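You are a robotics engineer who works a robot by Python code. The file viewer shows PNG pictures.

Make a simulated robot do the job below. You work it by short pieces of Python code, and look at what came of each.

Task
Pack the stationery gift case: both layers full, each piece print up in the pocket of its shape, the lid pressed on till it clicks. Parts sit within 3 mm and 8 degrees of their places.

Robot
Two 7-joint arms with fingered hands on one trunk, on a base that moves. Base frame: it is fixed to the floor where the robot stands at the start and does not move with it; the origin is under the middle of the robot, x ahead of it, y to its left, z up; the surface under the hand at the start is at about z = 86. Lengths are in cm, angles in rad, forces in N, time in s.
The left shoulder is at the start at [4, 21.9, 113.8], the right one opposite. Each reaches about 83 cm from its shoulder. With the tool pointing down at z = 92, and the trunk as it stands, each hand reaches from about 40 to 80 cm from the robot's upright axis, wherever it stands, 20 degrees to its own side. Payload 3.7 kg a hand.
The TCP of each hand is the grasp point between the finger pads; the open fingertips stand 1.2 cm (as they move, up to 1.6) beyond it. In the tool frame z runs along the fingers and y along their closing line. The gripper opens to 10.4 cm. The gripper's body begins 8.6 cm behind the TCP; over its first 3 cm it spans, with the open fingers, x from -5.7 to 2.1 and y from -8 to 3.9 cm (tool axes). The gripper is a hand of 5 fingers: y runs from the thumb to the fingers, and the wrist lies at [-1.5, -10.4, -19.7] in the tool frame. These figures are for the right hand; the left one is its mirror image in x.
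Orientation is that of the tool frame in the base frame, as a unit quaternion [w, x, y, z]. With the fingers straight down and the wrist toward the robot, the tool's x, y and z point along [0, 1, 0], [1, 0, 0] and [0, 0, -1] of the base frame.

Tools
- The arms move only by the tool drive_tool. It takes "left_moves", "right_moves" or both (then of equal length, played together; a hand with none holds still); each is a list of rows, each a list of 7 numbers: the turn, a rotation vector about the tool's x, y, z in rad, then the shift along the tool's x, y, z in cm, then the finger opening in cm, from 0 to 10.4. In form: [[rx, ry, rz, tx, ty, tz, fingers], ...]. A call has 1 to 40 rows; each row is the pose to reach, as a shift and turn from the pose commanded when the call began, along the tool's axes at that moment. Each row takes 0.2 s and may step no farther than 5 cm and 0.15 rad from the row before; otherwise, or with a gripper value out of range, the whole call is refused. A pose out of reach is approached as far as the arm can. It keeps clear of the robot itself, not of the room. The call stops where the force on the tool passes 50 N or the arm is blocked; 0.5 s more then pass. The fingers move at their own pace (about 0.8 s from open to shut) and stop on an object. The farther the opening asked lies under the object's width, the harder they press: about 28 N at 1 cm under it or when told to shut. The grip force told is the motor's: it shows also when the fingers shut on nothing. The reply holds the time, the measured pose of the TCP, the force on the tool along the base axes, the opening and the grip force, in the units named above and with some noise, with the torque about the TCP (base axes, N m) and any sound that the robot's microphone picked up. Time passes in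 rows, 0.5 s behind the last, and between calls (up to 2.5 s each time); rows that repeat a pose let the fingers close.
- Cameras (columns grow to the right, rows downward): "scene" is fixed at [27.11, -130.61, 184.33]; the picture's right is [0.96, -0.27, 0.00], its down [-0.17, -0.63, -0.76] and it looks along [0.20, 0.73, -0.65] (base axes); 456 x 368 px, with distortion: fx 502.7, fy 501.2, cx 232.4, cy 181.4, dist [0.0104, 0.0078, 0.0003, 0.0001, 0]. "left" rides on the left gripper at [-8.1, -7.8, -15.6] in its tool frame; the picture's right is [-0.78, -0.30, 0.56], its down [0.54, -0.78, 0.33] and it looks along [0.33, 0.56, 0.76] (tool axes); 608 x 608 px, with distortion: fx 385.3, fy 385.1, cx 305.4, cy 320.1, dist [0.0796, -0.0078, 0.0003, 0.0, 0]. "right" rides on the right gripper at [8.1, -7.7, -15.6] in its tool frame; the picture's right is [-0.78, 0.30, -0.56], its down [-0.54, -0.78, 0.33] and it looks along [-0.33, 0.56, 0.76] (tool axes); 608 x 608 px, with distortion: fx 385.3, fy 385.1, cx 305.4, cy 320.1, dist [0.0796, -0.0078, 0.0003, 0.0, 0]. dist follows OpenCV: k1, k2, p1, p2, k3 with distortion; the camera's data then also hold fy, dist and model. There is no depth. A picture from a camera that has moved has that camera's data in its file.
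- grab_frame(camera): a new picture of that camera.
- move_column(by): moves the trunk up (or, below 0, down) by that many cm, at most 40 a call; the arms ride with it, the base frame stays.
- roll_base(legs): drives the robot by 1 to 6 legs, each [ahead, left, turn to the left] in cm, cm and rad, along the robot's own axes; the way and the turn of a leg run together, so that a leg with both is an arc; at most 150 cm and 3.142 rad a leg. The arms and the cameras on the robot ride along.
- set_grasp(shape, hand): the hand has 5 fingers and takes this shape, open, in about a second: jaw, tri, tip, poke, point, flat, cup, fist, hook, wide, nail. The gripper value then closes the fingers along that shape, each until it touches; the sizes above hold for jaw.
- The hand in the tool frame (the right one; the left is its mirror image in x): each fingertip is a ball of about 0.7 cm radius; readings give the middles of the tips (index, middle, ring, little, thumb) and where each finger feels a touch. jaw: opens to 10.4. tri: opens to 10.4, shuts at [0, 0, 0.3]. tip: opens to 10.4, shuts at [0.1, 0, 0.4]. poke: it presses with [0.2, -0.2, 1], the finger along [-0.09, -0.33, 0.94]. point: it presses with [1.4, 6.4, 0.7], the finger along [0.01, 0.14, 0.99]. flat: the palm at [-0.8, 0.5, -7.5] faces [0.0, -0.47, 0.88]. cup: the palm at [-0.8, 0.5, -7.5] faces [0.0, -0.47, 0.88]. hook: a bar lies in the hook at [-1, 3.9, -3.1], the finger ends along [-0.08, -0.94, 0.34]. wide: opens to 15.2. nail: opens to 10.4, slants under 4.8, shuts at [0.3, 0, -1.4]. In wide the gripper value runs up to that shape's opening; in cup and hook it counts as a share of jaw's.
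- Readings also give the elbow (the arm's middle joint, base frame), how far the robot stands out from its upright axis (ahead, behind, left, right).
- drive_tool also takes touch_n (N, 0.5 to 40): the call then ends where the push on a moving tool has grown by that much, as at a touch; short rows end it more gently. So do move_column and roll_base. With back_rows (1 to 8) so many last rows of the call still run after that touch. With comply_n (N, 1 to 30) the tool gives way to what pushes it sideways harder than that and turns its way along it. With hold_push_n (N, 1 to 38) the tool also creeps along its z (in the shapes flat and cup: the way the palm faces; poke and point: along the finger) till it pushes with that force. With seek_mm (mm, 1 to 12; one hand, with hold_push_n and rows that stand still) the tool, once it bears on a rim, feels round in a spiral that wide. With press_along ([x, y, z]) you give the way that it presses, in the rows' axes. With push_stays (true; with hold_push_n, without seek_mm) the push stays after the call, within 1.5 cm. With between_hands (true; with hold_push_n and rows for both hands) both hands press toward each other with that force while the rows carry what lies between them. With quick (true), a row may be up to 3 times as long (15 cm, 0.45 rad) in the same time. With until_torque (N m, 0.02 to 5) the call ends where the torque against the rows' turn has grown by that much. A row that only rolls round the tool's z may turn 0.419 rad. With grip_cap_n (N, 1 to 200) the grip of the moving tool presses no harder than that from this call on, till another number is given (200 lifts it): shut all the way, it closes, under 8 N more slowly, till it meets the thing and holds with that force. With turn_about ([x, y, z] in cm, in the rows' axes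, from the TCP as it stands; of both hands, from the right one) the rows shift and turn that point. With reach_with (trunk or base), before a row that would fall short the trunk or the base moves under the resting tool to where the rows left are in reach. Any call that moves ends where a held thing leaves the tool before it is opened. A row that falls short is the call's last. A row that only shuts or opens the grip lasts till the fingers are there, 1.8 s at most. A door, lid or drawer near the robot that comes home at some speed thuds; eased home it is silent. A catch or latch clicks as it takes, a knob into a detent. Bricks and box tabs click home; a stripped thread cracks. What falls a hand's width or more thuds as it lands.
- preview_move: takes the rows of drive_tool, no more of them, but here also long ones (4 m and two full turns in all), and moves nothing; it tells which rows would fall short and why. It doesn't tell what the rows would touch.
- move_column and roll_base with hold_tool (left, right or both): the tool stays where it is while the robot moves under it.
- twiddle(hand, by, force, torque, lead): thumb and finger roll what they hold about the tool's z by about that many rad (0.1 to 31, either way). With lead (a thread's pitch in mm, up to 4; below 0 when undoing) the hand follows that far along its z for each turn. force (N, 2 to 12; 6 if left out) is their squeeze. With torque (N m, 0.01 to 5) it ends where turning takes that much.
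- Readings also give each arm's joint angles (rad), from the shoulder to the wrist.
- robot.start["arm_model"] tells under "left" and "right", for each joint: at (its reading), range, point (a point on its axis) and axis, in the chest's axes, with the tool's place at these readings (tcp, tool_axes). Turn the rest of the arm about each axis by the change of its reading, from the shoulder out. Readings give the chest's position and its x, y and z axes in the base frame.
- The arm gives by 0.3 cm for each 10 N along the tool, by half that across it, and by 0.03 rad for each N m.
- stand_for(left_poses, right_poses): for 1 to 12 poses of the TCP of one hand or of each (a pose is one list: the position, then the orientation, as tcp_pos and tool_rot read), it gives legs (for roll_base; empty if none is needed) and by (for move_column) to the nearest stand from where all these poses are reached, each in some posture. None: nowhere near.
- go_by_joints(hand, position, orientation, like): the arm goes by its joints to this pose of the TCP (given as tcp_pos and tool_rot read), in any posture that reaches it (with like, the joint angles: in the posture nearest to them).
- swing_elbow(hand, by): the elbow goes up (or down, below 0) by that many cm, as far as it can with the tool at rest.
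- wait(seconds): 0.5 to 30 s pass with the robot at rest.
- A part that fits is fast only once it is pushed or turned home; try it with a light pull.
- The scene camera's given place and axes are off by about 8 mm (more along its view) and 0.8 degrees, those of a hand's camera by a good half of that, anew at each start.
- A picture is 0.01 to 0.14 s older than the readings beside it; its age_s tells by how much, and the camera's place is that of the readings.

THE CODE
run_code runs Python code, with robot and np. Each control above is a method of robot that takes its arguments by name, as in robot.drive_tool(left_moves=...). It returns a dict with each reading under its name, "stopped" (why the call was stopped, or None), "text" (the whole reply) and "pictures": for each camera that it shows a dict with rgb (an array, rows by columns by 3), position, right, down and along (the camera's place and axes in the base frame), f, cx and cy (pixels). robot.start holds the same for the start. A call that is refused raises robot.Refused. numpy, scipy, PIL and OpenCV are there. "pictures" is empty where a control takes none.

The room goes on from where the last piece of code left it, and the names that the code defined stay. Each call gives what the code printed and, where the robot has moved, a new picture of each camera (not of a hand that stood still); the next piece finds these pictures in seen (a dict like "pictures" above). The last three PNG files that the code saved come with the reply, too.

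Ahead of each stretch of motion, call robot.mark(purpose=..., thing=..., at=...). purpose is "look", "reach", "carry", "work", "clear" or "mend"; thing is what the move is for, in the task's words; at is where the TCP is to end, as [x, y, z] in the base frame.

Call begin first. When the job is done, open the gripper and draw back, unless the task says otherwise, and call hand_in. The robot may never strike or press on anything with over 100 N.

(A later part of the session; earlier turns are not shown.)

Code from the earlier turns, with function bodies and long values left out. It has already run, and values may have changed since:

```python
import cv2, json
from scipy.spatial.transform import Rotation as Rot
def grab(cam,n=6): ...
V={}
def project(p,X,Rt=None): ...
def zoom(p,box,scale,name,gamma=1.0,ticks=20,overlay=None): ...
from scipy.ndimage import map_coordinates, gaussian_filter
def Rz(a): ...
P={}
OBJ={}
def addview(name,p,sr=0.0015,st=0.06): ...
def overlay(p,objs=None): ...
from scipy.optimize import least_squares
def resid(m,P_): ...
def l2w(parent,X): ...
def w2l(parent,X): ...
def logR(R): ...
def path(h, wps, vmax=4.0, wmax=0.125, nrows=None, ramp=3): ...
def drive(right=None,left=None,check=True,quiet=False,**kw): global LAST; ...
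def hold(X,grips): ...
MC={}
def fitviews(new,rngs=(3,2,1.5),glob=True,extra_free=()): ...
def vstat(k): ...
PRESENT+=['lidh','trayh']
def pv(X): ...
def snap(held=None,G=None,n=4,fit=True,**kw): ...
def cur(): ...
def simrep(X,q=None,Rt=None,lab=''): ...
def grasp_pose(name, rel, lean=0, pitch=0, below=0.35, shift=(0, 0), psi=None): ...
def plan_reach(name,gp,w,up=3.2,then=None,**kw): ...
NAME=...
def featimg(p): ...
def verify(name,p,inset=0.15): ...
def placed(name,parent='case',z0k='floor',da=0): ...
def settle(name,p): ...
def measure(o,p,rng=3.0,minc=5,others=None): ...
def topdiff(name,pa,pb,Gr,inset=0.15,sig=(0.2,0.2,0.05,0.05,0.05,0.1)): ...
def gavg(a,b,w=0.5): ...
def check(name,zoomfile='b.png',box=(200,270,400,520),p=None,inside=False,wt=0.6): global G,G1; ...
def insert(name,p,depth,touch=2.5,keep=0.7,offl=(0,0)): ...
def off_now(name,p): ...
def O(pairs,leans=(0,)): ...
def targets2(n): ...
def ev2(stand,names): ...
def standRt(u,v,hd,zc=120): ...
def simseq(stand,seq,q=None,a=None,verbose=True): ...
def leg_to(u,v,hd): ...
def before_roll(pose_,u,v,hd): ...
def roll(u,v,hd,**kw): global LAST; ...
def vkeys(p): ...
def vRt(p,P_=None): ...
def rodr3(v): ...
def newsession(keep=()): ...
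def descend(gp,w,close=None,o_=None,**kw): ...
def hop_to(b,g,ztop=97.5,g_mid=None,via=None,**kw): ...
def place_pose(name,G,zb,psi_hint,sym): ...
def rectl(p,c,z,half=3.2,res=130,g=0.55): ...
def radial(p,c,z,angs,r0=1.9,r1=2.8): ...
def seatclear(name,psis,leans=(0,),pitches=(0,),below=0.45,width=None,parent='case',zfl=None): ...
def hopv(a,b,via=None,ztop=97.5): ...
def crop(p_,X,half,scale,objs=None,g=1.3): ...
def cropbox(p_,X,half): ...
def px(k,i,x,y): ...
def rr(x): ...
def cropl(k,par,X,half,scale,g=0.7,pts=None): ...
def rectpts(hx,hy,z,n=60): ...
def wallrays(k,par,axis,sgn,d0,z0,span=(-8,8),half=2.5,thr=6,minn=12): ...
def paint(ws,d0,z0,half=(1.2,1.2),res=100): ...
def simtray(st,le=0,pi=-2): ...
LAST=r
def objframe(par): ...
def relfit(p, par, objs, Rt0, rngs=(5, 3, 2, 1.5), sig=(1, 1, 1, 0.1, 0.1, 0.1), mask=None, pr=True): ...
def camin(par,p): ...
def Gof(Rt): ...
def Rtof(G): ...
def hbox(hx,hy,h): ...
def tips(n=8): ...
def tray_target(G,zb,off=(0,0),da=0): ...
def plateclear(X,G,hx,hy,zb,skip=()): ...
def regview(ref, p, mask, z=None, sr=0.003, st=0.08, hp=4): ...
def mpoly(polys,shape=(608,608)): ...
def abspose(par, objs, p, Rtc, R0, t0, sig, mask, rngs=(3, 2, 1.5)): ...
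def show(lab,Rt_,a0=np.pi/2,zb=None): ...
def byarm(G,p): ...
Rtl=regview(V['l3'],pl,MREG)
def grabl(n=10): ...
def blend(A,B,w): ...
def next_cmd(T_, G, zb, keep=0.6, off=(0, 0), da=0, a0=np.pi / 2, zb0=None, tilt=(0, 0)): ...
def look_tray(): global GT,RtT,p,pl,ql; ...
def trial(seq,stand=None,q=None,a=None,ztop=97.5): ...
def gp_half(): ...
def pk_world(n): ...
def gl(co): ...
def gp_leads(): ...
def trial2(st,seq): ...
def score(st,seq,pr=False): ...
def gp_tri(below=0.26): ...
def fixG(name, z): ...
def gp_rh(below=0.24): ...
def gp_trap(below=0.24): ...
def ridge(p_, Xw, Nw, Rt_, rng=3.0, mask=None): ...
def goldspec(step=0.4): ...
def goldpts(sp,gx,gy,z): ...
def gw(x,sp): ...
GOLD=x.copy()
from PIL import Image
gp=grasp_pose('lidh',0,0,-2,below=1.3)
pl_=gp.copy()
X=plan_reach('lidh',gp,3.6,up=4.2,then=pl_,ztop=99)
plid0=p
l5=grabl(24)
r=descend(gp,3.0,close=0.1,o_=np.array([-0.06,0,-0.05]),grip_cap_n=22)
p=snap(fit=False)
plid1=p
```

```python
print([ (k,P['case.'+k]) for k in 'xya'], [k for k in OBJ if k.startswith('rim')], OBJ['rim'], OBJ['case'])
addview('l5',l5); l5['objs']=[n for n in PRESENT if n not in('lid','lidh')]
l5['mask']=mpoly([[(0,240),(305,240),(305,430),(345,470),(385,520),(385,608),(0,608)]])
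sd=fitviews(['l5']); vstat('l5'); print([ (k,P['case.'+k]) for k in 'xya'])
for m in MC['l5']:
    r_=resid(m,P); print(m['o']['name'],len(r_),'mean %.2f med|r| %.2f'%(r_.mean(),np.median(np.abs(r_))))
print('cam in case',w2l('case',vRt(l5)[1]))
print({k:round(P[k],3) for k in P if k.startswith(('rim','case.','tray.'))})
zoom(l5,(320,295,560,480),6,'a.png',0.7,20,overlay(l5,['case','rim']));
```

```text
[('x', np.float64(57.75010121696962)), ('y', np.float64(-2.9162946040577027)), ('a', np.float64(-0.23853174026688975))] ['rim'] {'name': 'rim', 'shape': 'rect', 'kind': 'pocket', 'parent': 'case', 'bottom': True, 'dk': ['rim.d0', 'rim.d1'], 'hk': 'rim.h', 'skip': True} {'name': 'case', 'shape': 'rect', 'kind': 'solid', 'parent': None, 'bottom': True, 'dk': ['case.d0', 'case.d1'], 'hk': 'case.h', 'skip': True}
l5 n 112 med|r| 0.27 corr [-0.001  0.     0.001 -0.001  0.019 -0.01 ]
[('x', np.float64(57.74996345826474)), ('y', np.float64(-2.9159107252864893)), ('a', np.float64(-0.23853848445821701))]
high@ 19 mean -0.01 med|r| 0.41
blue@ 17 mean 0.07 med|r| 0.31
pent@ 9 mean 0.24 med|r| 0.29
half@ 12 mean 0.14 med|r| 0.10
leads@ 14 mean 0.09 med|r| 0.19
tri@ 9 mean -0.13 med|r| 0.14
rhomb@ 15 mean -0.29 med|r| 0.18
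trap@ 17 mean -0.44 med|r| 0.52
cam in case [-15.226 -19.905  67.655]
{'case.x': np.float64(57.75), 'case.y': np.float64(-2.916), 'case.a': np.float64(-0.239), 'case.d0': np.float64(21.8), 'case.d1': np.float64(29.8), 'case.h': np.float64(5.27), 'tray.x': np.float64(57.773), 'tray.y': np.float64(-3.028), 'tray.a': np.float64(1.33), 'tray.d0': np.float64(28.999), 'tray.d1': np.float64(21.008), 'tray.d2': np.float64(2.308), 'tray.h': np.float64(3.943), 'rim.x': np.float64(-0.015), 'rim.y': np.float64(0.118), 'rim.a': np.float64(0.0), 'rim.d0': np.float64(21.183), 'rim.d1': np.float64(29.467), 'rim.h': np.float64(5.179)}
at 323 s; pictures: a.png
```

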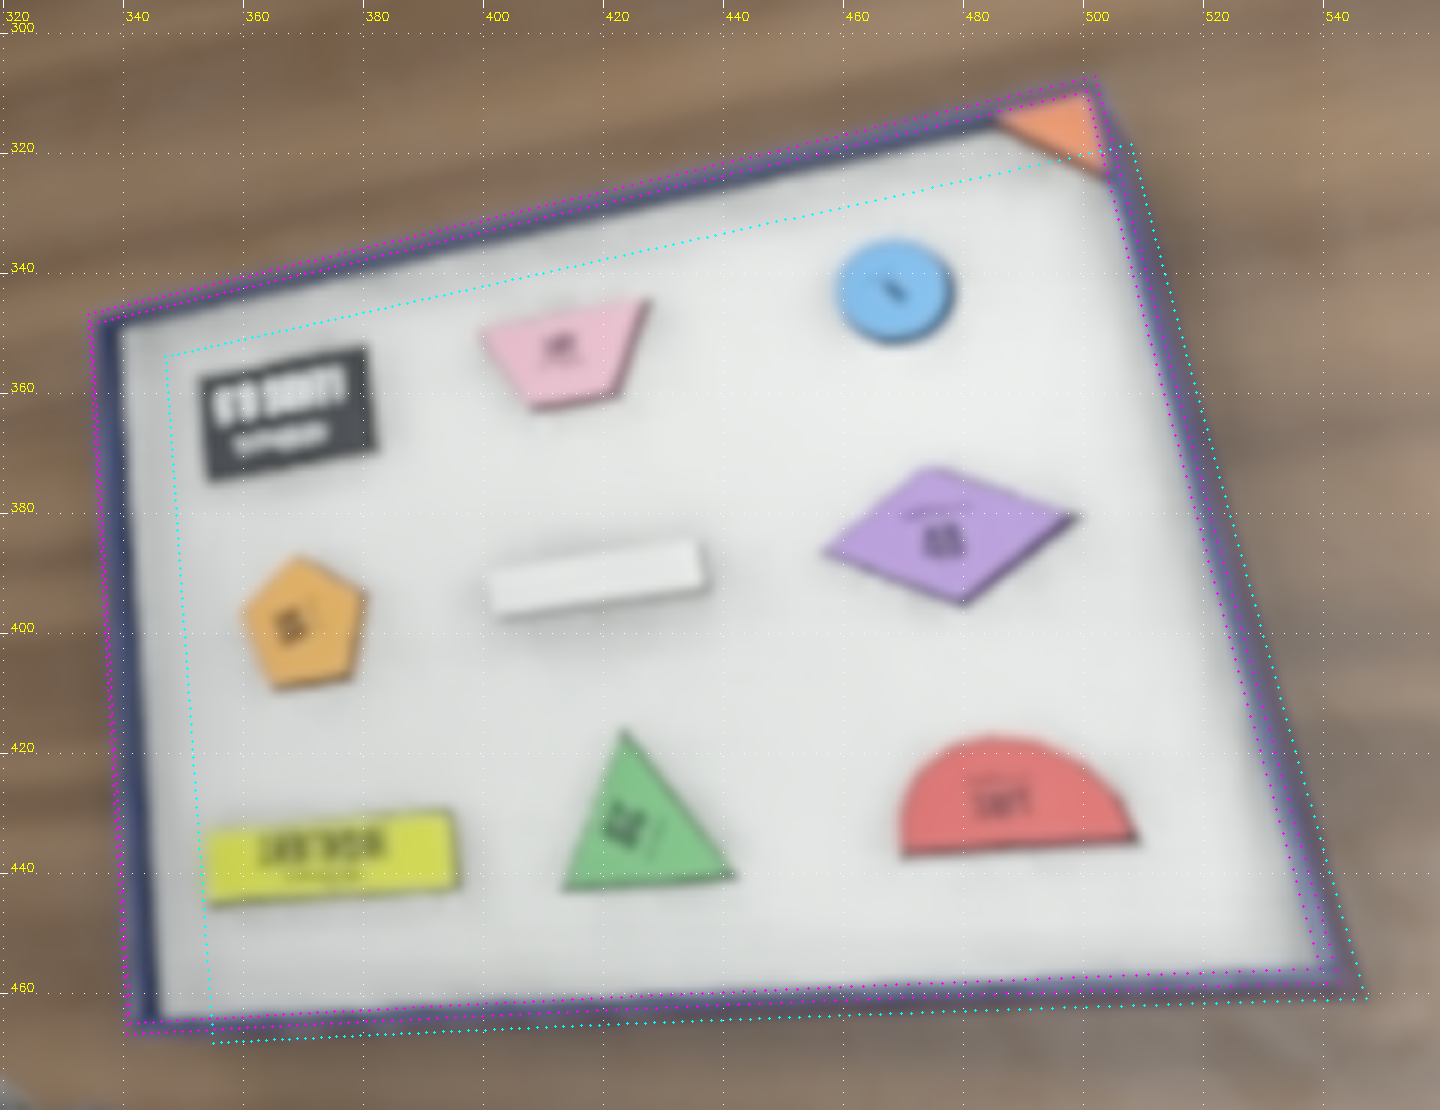

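```python
from scipy.special import erf
def cpts(side,t,off,z):
    ax,sg=side; X=np.zeros((len(t),3)); X[:,ax]=sg*off; X[:,1-ax]=t; X[:,2]=z; return l2w('case',X)
HALF=(10.6,14.6); WT=0.3; ZW=5.15
def sideprof(p,Rt,side,t0,t1,span=1.2,n=97,z=ZW):
    # profile across a wall, against the offset in the plane of the rim
    t=np.linspace(t0,t1,int(abs(t1-t0)/0.1)+2); s=np.linspace(-span,span,n)+HALF[side[0]]+WT/2; out=[]; H,W=p['img'].shape[:2]; ok=np.ones(len(t),bool)
    for o in s:
        X=cpts(side,t,o,z); u=project(p,X,Rt); Y=(X-Rt[1])@Rt[0]
        ok&=(Y[:,2]>1)&(np.abs(Y[:,:2]/Y[:,2:]).max(1)<0.85)&(u[:,0]>2)&(u[:,0]<W-3)&(u[:,1]>2)&(u[:,1]<H-3)
        if p.get('mask') is not None: ok&=~p['mask'][np.clip(u[:,1].round().astype(int),0,H-1),np.clip(u[:,0].round().astype(int),0,W-1)]
        out.append(np.stack([map_coordinates(p['img'][...,c],[u[:,1],u[:,0]],order=1,mode='nearest') for c in range(3)],1))
    if ok.mean()<0.9: return None
    return s,np.array(out)[:,ok].mean(1)
def plotprofs(rows,name,w=340,h=170):
    im=np.full((h*len(rows),w*max(len(r) for r in rows),3),255,np.uint8)
    for i,row in enumerate(rows):
        for j,(lab,s,pr,marks) in enumerate(row):
            xs=j*w+10+(s-s[0])/(s[-1]-s[0])*(w-20)
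            for m in marks: c=int(np.interp(m,s,xs)); im[i*h+15:(i+1)*h-5,c]=(170,170,170)
            for c,col in enumerate([(220,0,0),(0,160,0),(0,0,255)]):
                cv2.polylines(im,[np.c_[xs,(i+1)*h-5-np.clip(pr[:,c],0,230)/230*(h-20)].round().astype(np.int32)],False,col,1,cv2.LINE_AA)
            cv2.putText(im,lab,(j*w+10,i*h+12),0,0.4,(0,0,0),1)
    Image.fromarray(im).save(name)
def marks(side,Rt):
    c=w2l('case',Rt[1]); ax,sg=side; cs=c[ax]*sg; hi=HALF[ax]; f=lambda o,z:cs+(o-cs)*(c[2]-ZW)/(c[2]-z)
    return [f(hi,3.94),hi,hi+WT] if cs<hi else [hi,hi+WT,f(hi+WT,0)]
SIDES=[(0,1),(0,-1),(1,1),(1,-1)]; rows=[]; Rt5=vRt(l5)
for side in SIDES:
    L=(14,10)[side[0]]; row=[]
    for t0,t1 in zip(np.linspace(-L+2.5,L-1,5)[:-1],np.linspace(-L+2.5,L-1,5)[1:]):
        if side==(1,-1): t0-=1.5; t1-=1.5
        q=sideprof(l5,Rt5,side,t0,t1,span=1.6)
        if q: row.append(('%s %.0f..%.0f'%(side,t0,t1),*q,marks(side,Rt5)))
    rows.append(row)
plotprofs(rows,'a.png')
rows=[]
for side in SIDES:
    L=(14,10)[side[0]]; row=[]
    for k in ['r%d'%i for i in range(92,124)]:
        p_=V[k]
        if k not in MC: continue
        for t0,t1 in((-L+2.5,-L+6),(-2,2),(L-6,L-2.5)):
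            q=sideprof(p_,vRt(p_),side,t0,t1,span=0.8)
            if q: row.append(('%s %s %.0f..%.0f d%.0f'%(k,side,t0,t1,np.linalg.norm(cpts(side,np.array([t0]),HALF[side[0]],5)[0]-vRt(p_)[1])),*q,marks(side,vRt(p_))))
    print(side,len(row))
    if row:
        ii=np.unique(np.linspace(0,len(row)-1,8).round().astype(int)); row=[row[i] for i in ii]; rows+=[row[:4]]+([row[4:]] if len(row)>4 else [])
plotprofs(rows,'b.png')
```

```text
(0, 1) 16
(0, -1) 22
(1, 1) 6
(1, -1) 14
at 323 s; pictures: a.png, b.png
```

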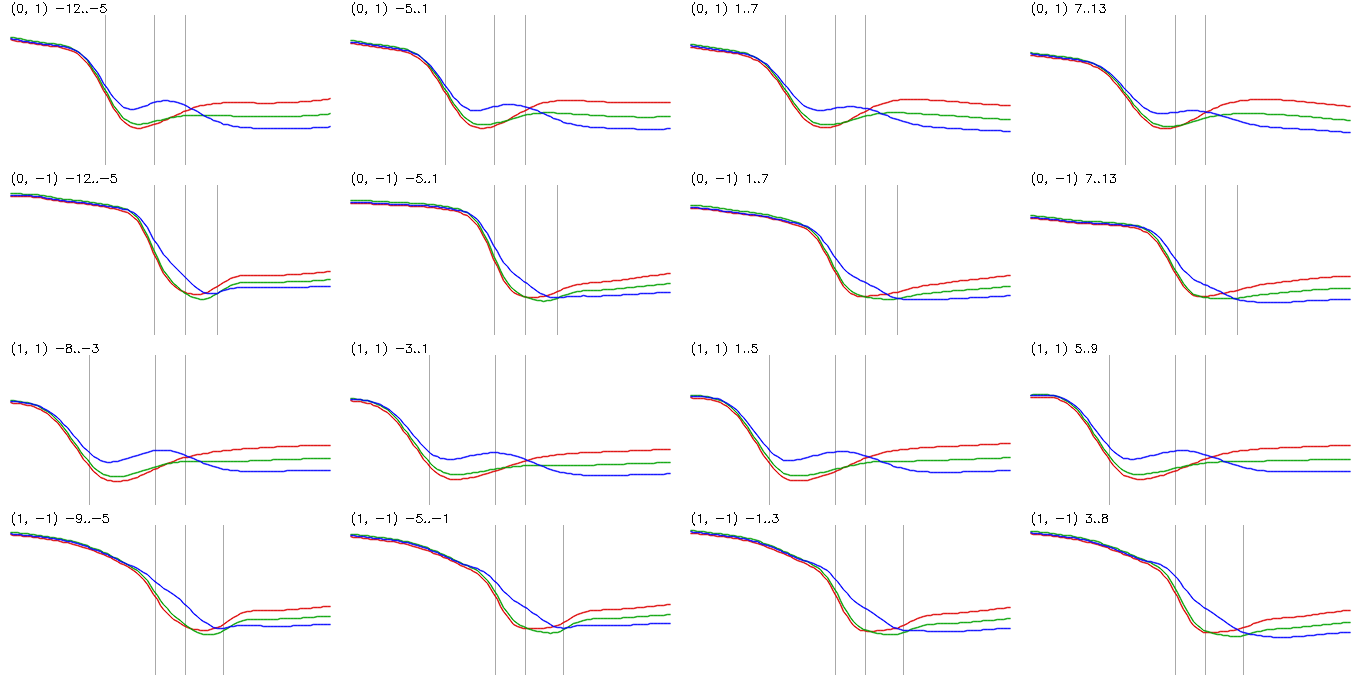

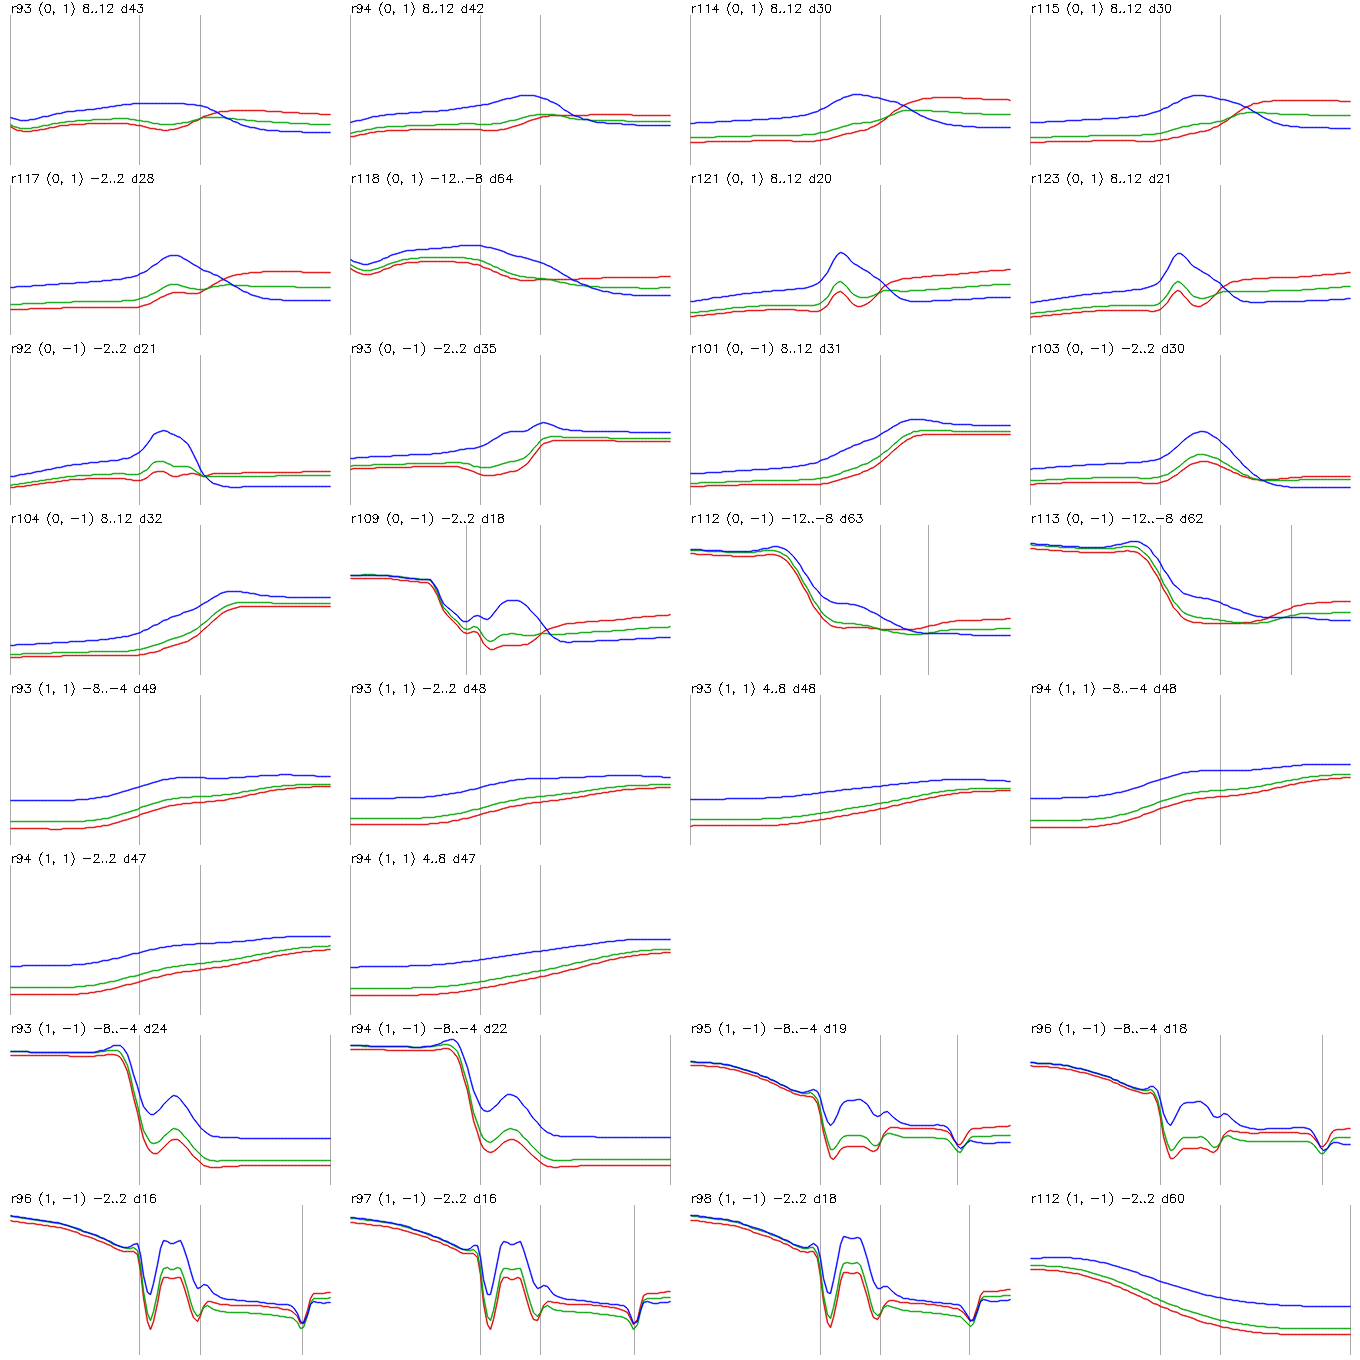

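```python
GSP=goldspec(0.3); GX,GN=goldpts(GSP,GOLD[3],GOLD[4],0.0)
def dcam(Rt0,d):
    Q=Rot.from_rotvec(d[3:]).as_matrix(); return Q.T@Rt0[0],Q.T@(Rt0[1]-d[:3])
def featim(q):
    if 'ft' not in q:
        g=np.log(q['img'][...,0]+q['img'][...,1]+30); q['ft']=gaussian_filter(g,0.9)-gaussian_filter(g,5)
    return q['ft']
def lidfit(p,Rt0,sig,mask,rngs=(6,3,2),tpl=None,pr=True,sg=0.5):
    # Rt0: camera pose in the lid's frame (origin at the middle of its top)
    d=np.zeros(6); sig=np.array(sig,float)
    for it,rng in enumerate(rngs):
        ok,uv,nr=ridge(p,GX,GN,dcam(Rt0,d),rng,mask); X,uv,nr=GX[ok],uv[ok],nr[ok]
        rf=lambda d:((project(p,X,dcam(Rt0,d))-uv)*nr).sum(1)
        tf=lambda d:np.zeros(0)
        if tpl is not None and it>0:
            u=project(p,tpl[0],dcam(Rt0,d)); k=(u>6).all(1)&(u<601).all(1); ui=np.clip(u.round().astype(int),0,607); k&=~mask[ui[:,1],ui[:,0]]; XT,AT=tpl[0][k],tpl[1][k]; F=featim(p)
            def tf(d):
                u=project(p,XT,dcam(Rt0,d)); B=map_coordinates(F,[u[:,1],u[:,0]],order=1,mode='nearest'); return (B*(AT@AT)/(B@B+1e-9)**0.5/(AT@AT)**0.5-AT)/0.25
        for _ in range(2):
            w=1/sg*np.sqrt(0.3/(1+(rf(d)/(0.5 if it else 3))**2)); s=least_squares(lambda d:np.r_[rf(d)*w,tf(d),d/sig],d,x_scale=np.r_[[.1]*3,[.003]*3]); d=s.x
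    sdv=np.sqrt(np.diag(np.linalg.inv(s.jac.T@s.jac))); r_=rf(d); sp=GSP[ok]
    if pr: print('lidfit',p['cam'],'d',d[:3].round(3),np.degrees(d[3:]).round(2),'sd',sdv[:3].round(3),np.degrees(sdv[3:]).round(2),'sides',[(int(((sp[:,0]==a)&(sp[:,1]==b)).sum()),round(float(np.median(r_[(sp[:,0]==a)&(sp[:,1]==b)])),2)) for a,b in SIDES if ((sp[:,0]==a)&(sp[:,1]==b)).any()],'med %.2f'%np.median(np.abs(r_)),'tpl rms %.3f'%(np.sqrt(np.mean(tf(d)**2))*0.25 if tpl is not None else 0))
    return dcam(Rt0,d)
inv=lambda T:(T[0].T,-T[0].T@T[1]); mul=lambda A,B:(A[0]@B[0],A[0]@B[1]+A[1])
TL0=(Rz(GOLD[2]),np.array([GOLD[0],GOLD[1],P['zt']+GOLD[5]]))
Rt0=lidfit(plid0,mul(inv(TL0),vRt(plid0)),[.12,.12,.08,.003,.003,.004],plid0['hmask'])
def mktpl(p,Rt):
    F=featim(p); gm=np.hypot(*np.gradient(F)); m=cv2.dilate(p['hmask'].astype(np.uint8),np.ones((15,15),np.uint8))>0
    vv,uu=np.nonzero((gm>0.04)&~m); K=np.array([[p['f'],0,p['cx']],[0,p['fy'],p['cy']],[0,0,1]]); n=cv2.undistortPoints(np.c_[uu,vv].astype(np.float64)[:,None],K,np.array(p['dist']))[:,0]
    d=np.c_[n,np.ones(len(n))]@Rt[0].T; X=Rt[1]+d*(-Rt[1][2]/d[:,2])[:,None]
    k=(np.abs(X[:,0])<9.3)&(np.abs(X[:,1])<13)&((X[:,0]>3.6)|(X[:,0]<-2.2))&(d[:,2]<0)&(vv<598)&(uu>8)
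    return X[k],F[vv,uu][k]
TPL=mktpl(plid0,Rt0); print(len(TPL[0]))
RtL=lidfit(plid1,mul(inv(TL0),vRt(plid1)),[.5,.5,.5,.03,.03,.03],plid1['hmask'],rngs=(8,4,2,2),tpl=TPL)
RtL2=lidfit(plid1,mul(inv(TL0),vRt(plid1)),[.5,.5,.5,.03,.03,.03],plid1['hmask'],rngs=(8,4,2,2))
GL=Gof(RtL); T_=byarm(GL,plid1); print('lid now',T_[1].round(3),'rel',mul(inv(TL0),T_)[1].round(3),np.degrees(logR(TL0[0].T@T_[0])).round(2))
T=np.array(LAST['right_fingertips'])[[0,1,4]]; print('tips in lid',((T-GL[1])@GL[0]).round(2).tolist())
zoom(plid1,(0,0,608,608),2,'a.png',0.8,0,[(project(plid1,GX[((GX-RtL[1])@RtL[0])[:,2]>8],RtL),(255,0,255)),(project(plid1,TPL[0][::7],RtL),(255,0,0))]);
```

```text
lidfit right d [ 0.082 -0.017  0.145] [-0.   -0.02 -0.04] sd [0.038 0.022 0.02 ] [0.13 0.16 0.12] sides [(53, 0.0), (26, 0.02), (19, 0.03)] med 0.03 tpl rms 0.000
15368
lidfit right d [-0.17  -0.051  0.007] [ 0.    0.06 -0.05] sd [0.001 0.001 0.001] [0.01 0.02 0.01] sides [(49, 0.01), (27, 0.04), (18, 0.18)] med 0.03 tpl rms 0.034
lidfit right d [-0.201 -0.052  0.016] [-0.   -0.04 -0.09] sd [0.086 0.037 0.024] [0.22 0.39 0.19] sides [(49, -0.0), (27, -0.0), (18, 0.01)] med 0.01 tpl rms 0.000
lid now [ 65.605 -48.96   88.686] rel [-0.17  -0.051  0.007] [ 0.    0.06 -0.05]
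tips in lid [[1.06, 0.92, 0.83], [1.08, -0.78, 0.98], [-1.19, 0.1, 0.99]]
at 323 s; pictures: a.png
```

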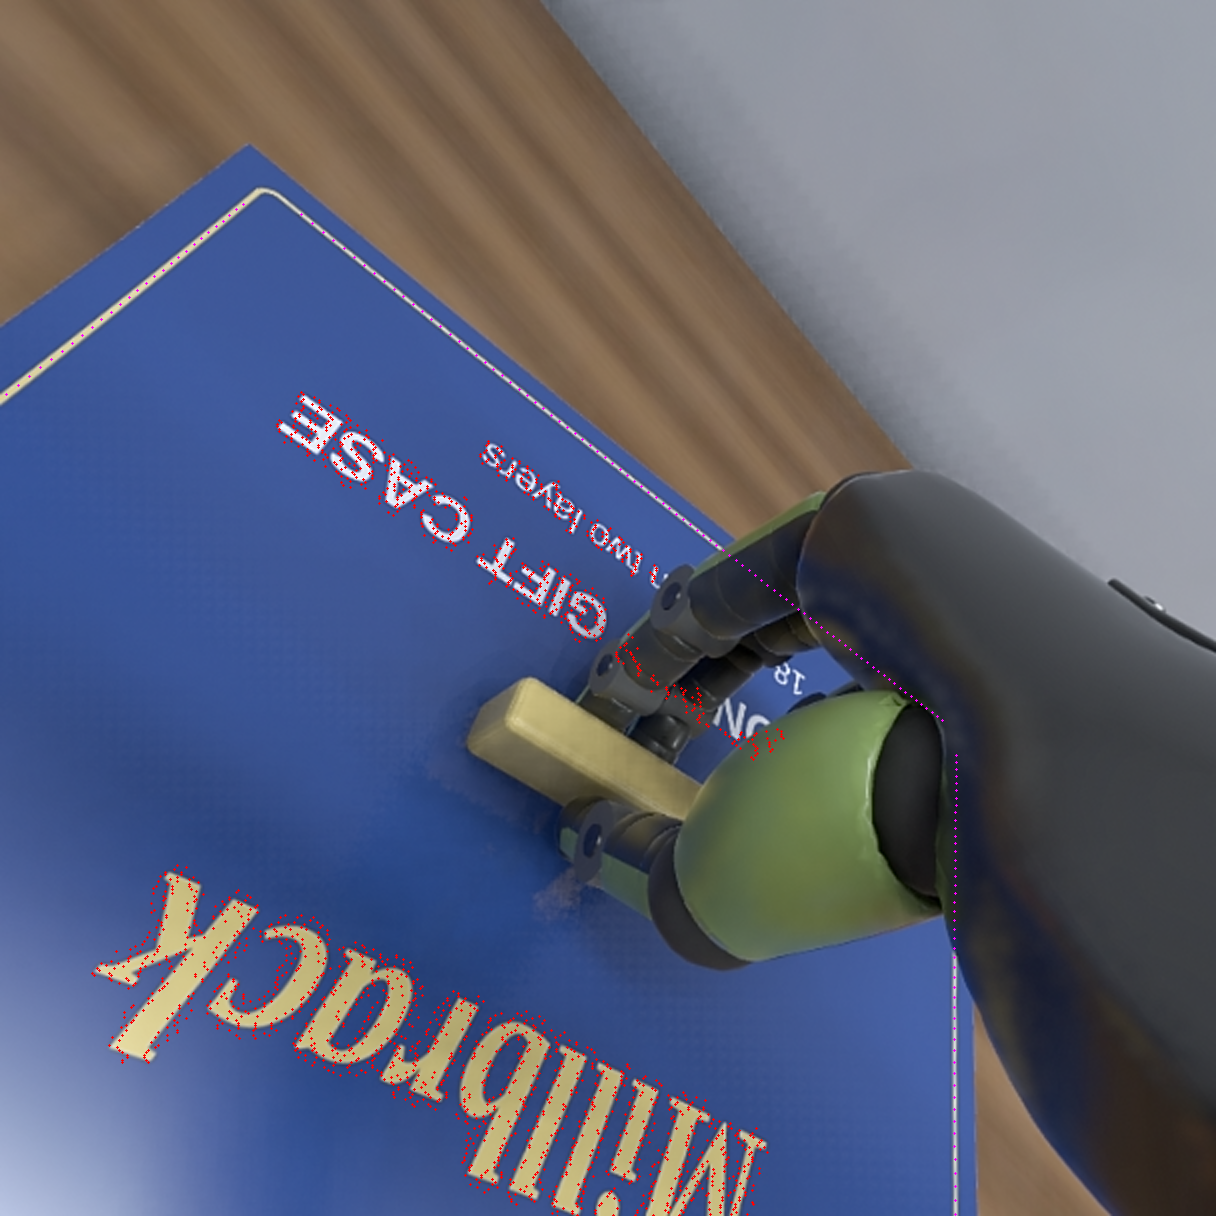

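```python
ZS=-1.1
b=next_cmd(byarm(GL,plid1),GL,5.15+1.5,keep=0,a0=0,zb0=ZS); a=cur(); print(a.round(3),b.round(3))
X=path('right',[(a[:3]+[0,0,4.5],a[3:6],None),(a[:3]+[0,0,9],a[3:6],None),(np.r_[b[:2],99],b[3:6],None),(np.r_[b[:2],98],b[3:6],None),(b[:3],b[3:6],None)],vmax=3,wmax=0.08,ramp=5)
X=hold(X,[a[6]]); print(len(X)); C=plateclear(np.r_[[a],X],GL,11.3,15.3,ZS); print(np.c_[X[:,:3],C[2::2]].round(2)); simrep(np.r_[[a],X]); print(pv(X))
```

```text
cmd-actual [ 0.065 -0.055  0.089] [ 0.14 -0.35 -0.27] step [-7.902 46.097  5.177] [-12.98   0.34   0.21]
[ 65.671 -48.928  90.006  -0.014   0.     -0.035   0.1  ] [57.769 -2.831 95.183 -0.24   0.006 -0.031]
25
[[ 65.67 -48.93  90.54  13.75   1.88  16.14  61.4 ]
 [ 65.67 -48.93  91.61  13.75   2.95  16.14  61.4 ]
 [ 65.67 -48.93  93.22  13.75   4.56  16.14  61.4 ]
 [ 65.67 -48.93  95.37  13.83   6.7   16.14  61.4 ]
 [ 65.51 -48.02  97.56  13.35   8.9   16.58  61.07]
 [ 65.03 -45.19  98.2   10.89   9.55  17.95  60.03]
 [ 64.53 -42.3   98.52   8.5    9.87  19.35  58.98]
 [ 64.04 -39.4   98.72   6.44  10.08  20.77  57.93]
 [ 63.54 -36.5   98.85   5.14  10.22  22.18  56.88]
 [ 63.04 -33.6   98.93   4.93  10.31  23.6   55.83]
 [ 62.54 -30.69  98.98   4.99  10.36  25.03  54.78]
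 [ 62.05 -27.79  99.     5.03  10.39  26.45  53.74]
 [ 61.55 -24.88  99.     5.05  10.41  27.88  52.7 ]
 [ 61.05 -21.98  99.     5.05  10.41  29.31  51.66]
 [ 60.55 -19.07  98.99   5.05  10.41  30.75  50.62]
 [ 60.05 -16.16  98.97   5.04  10.4   32.18  49.59]
 [ 59.56 -13.26  98.95   5.02  10.38  33.62  48.56]
 [ 59.06 -10.35  98.91   4.99  10.35  35.07  47.53]
 [ 58.56  -7.45  98.85   4.92  10.3   36.51  46.51]
 [ 58.11  -4.81  98.75   4.82  10.21  37.82  45.58]
 [ 57.77  -2.83  98.4    4.47   9.87  38.81  44.88]
 [ 57.77  -2.83  96.79   2.86   8.26  38.81  44.88]
 [ 57.77  -2.83  95.72   1.79   7.19  38.81  44.88]
 [ 57.77  -2.83  95.18   1.25   6.65  38.81  44.88]
 [ 57.77  -2.83  95.18   1.25   6.65  38.81  44.88]]
 end q [ 1.34  0.01 -1.48  1.45  0.65 -1.74  1.7 ] elbow [ 44. -31. 113.] lowest [ 42. -47. 113.] margin 0.19 j6 row 19 q2max 1.20 err 0.00
every row is in reach
at 323 s; pictures: scene
```

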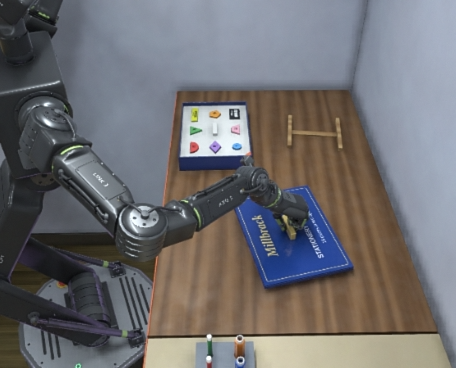

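```python
b[2]+=0.2
X=path('right',[(a[:3]+[0,0,9.5],a[3:6],None),(np.r_[b[:2],99.5],b[3:6],None),(b[:3],b[3:6],None)],vmax=3,wmax=0.08,ramp=5)
X=hold(X,[a[6]]); C=plateclear(np.r_[[a],X],GL,11.3,15.3,ZS); print(np.c_[X[:,:3],C[2::2,:2]].round(2))
assert C[:,0].min()>1.2 and abs(X[1,1]-a[1])<0.8
robot.mark(purpose='carry',thing='lid',at=[b[0],b[1],b[2]-2.8])
r=drive(X); print(r['right_joint angles'])
p=snap(fit=False); RtL=lidfit(p,RtL,[.5,.5,.5,.05,.05,.05],p['hmask'],rngs=(12,6,3,2),tpl=TPL); GL=Gof(RtL)
TArm=byarm(GL,p); show('arm',TArm,0,ZS); pl=grabl(16); zoom(pl,(300,260,608,520),4,'a.png',0.7,20);
```

```text
[[ 65.67 -48.91  90.55  13.73   1.89]
 [ 65.64 -48.74  91.62  13.56   2.96]
 [ 65.54 -48.17  93.14  12.98   4.48]
 [ 65.31 -46.85  94.85  11.7    6.19]
 [ 64.94 -44.67  96.42   9.81   7.77]
 [ 64.47 -41.95  97.58   7.72   8.94]
 [ 63.99 -39.1   98.36   5.98   9.72]
 [ 63.49 -36.2   98.88   5.08  10.25]
 [ 62.99 -33.27  99.21   5.21  10.59]
 [ 62.48 -30.32  99.41   5.42  10.79]
 [ 61.98 -27.37  99.49   5.53  10.89]
 [ 61.47 -24.42  99.5    5.55  10.9 ]
 [ 60.96 -21.47  99.46   5.52  10.87]
 [ 60.46 -18.52  99.38   5.44  10.8 ]
 [ 59.95 -15.57  99.23   5.3   10.66]
 [ 59.45 -12.63  99.     5.08  10.44]
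 [ 58.95  -9.7   98.65   4.73  10.1 ]
 [ 58.49  -7.06  98.16   4.23   9.61]
 [ 58.14  -5.01  97.53   3.6    8.99]
 [ 57.9   -3.6   96.75   2.82   8.22]
 [ 57.79  -2.93  95.91   1.98   7.38]
 [ 57.77  -2.83  95.38   1.45   6.85]
 [ 57.77  -2.83  95.38   1.45   6.85]]
right t 328.8 tcp [57.85 -2.74 95.25] ang [-13.8    0.21  -1.77] cmd-meas [-0.08 -0.09  0.13] F [-0.3, -0.1, -1.5] T [-0.01, -0.02, 0.01] w 0.89 gf 22.2 stop None
    right_touch: [[0.85, 0.67, 0.34], [-0.85, 0.66, 0.29], -, -, [-0.01, -0.73, 0.14]]
    right joints allow a turn about the tool's z of: [1.047, -2.793]
[1.264, -0.002, -1.386, 1.463, 0.557, -1.796, 1.63]
lidfit right d [ 0.024  0.03  -0.02 ] [ 0.7   1.17 -0.38] sd [0.001 0.001 0.001] [0.01 0.02 0.01] sides [(49, -0.03), (27, 0.02), (20, 0.22)] med 0.03 tpl rms 0.052
arm      case xy [ 0.003 -0.024] bottom 6.78 yaw -0.45 tilt [ 1.25 -0.62]
at 329 s; pictures: scene, right, a.png
```

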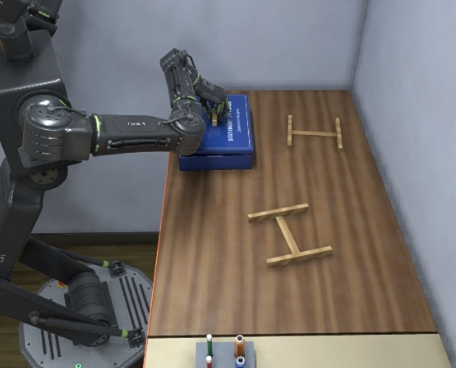

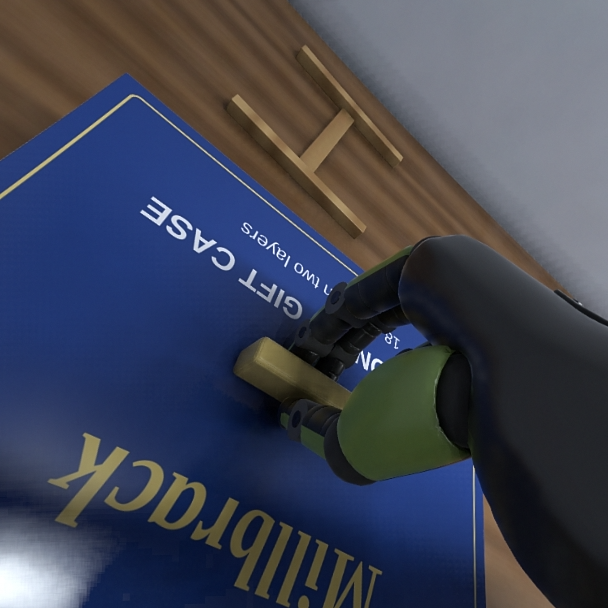

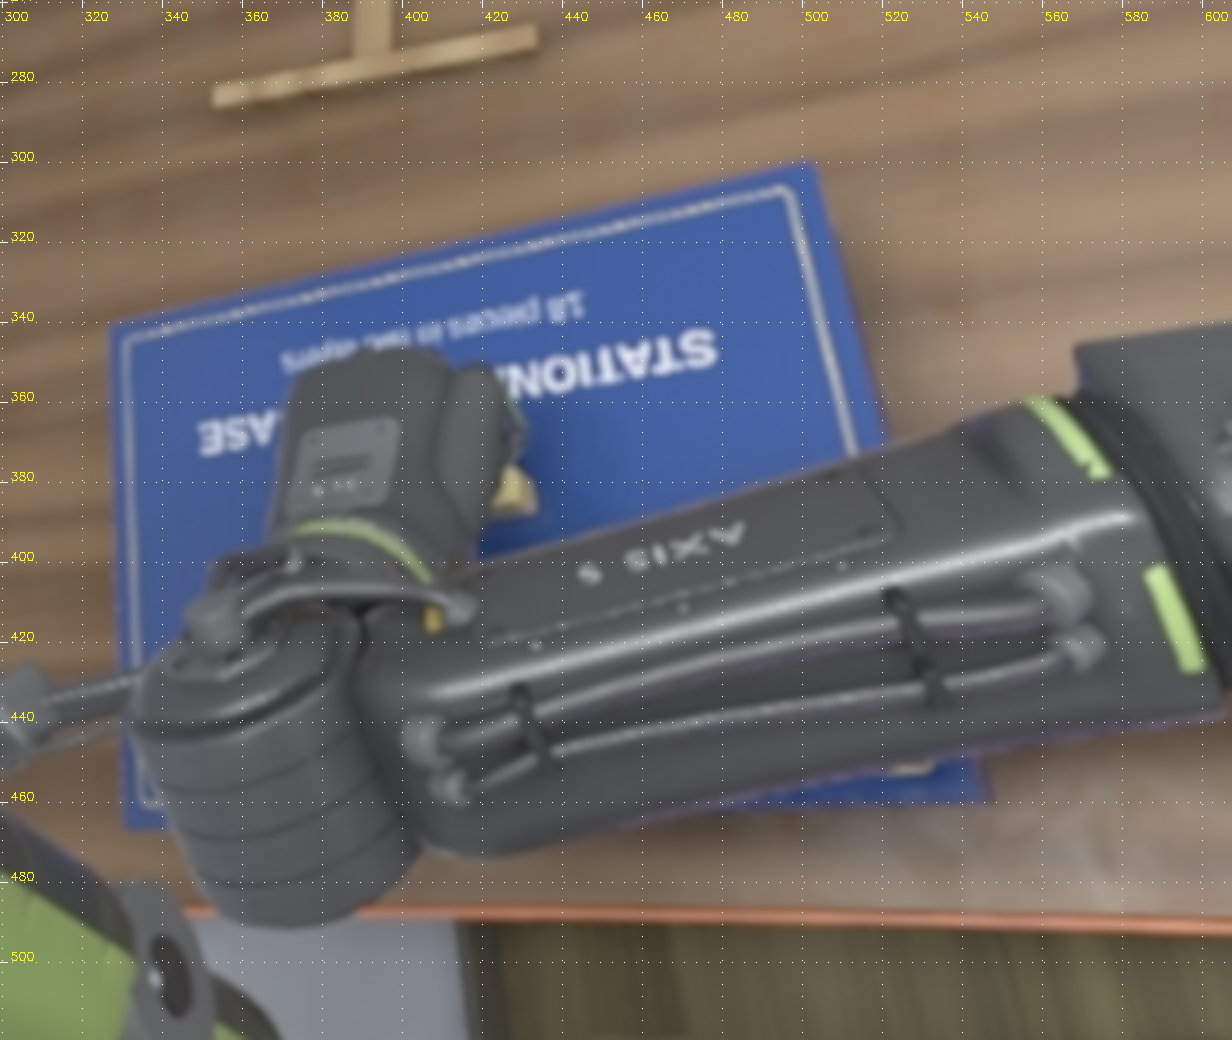

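```python
MREG5=mpoly([[(300,232),(520,150),(540,150),(540,280),(505,288),(318,330),(318,405),(300,405)],[(425,478),(604,474),(604,494),(425,489)]])
MARM5=mpoly([[(0,240),(305,240),(305,418),(333,422),(345,400),(366,385),(368,348),(412,340),(436,352),(440,392),(505,370),(565,350),(565,338),(608,330),(608,444),(545,449),(500,452),(420,480),(385,520),(385,608),(0,608)]])
def look_lid(n=16,zp=0.06,tp=0.002):
    global p,pl,RtL,GL,TArm,TLeft,Rtl
    p=snap(fit=False); RtL=lidfit(p,RtL,[.5,.5,.5,.05,.05,.05],p['hmask'],rngs=(10,5,3,2),tpl=TPL); GL=Gof(RtL)
    T=np.array(LAST['right_fingertips'])[[0,1,4]]; print('tips in lid',((T-GL[1])@GL[0]).round(2).tolist())
    TArm=byarm(GL,p); show('arm',TArm,0,ZS); pl=grabl(n); Rtl=regview(V['l5'],pl,MREG5)
    for lab,sig in(('left free',[1,1,.5,.02,.02,.05]),('left',[1,1,zp,tp,tp,.05])):
        Rt_=lidfit(pl,mul(inv(TArm),Rtl),sig,MARM5,rngs=(3,2,1.5),sg=0.25); TLeft=mul(Rtl,inv(Rt_)); show(lab,TLeft,0,ZS)
    ed=np.concatenate([np.linspace(u,v,80) for u,v in zip(np.array([[1,1,0],[1,-1,0],[-1,-1,0],[-1,1,0]]),np.array([[1,-1,0],[-1,-1,0],[-1,1,0],[1,1,0]]))])*[11.27,15.27,0]
    zoom(pl,(310,285,560,485),5.5,'a.png',0.7,20,[(project(pl,GX,Rt_),(255,0,255)),(project(pl,ed,Rt_),(0,255,255))])
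look_lid()
im=pl['rgb'].copy(); im[MREG5,1]=200; im[MARM5,0]=200; im2=l5['rgb'].copy(); im2[MREG5,1]=200; Image.fromarray(np.c_[im.transpose(0,2,1),im2.transpose(0,2,1)].transpose(0,2,1)).save('b.png')
```

```text
lidfit right d [ 0. -0. -0.] [-0.  0. -0.] sd [0.001 0.001 0.001] [0.01 0.02 0.01] sides [(49, -0.03), (27, 0.03), (20, 0.22)] med 0.03 tpl rms 0.052
tips in lid [[1.02, 0.91, 0.86], [1.06, -0.71, 0.97], [-1.24, 0.07, 0.99]]
arm      case xy [ 0.003 -0.024] bottom 6.78 yaw -0.45 tilt [ 1.25 -0.62]
regview [ 0.     0.001 -0.002  0.179 -0.01  -0.287] shift px at case [[ 0.91 -0.51]] rms 0.011
lidfit left d [-0.013  0.161 -0.018] [-0.27 -0.4  -0.02] sd [0.024 0.014 0.069] [0.19 0.29 0.08] sides [(90, -0.0), (8, -0.02), (44, 0.02), (29, 0.01)] med 0.08 tpl rms 0.000
left free case xy [-0.001  0.132] bottom 6.77 yaw -0.48 tilt [ 0.85 -0.35]
lidfit left d [ 0.017  0.158 -0.027] [-0.09 -0.05  0.04] sd [0.018 0.013 0.035] [0.09 0.1  0.06] sides [(90, 0.01), (6, 0.19), (45, -0.02), (29, -0.02)] med 0.08 tpl rms 0.000
left     case xy [0.022 0.132] bottom 6.76 yaw -0.41 tilt [ 1.2  -0.52]
at 329 s; pictures: a.png, b.png
```

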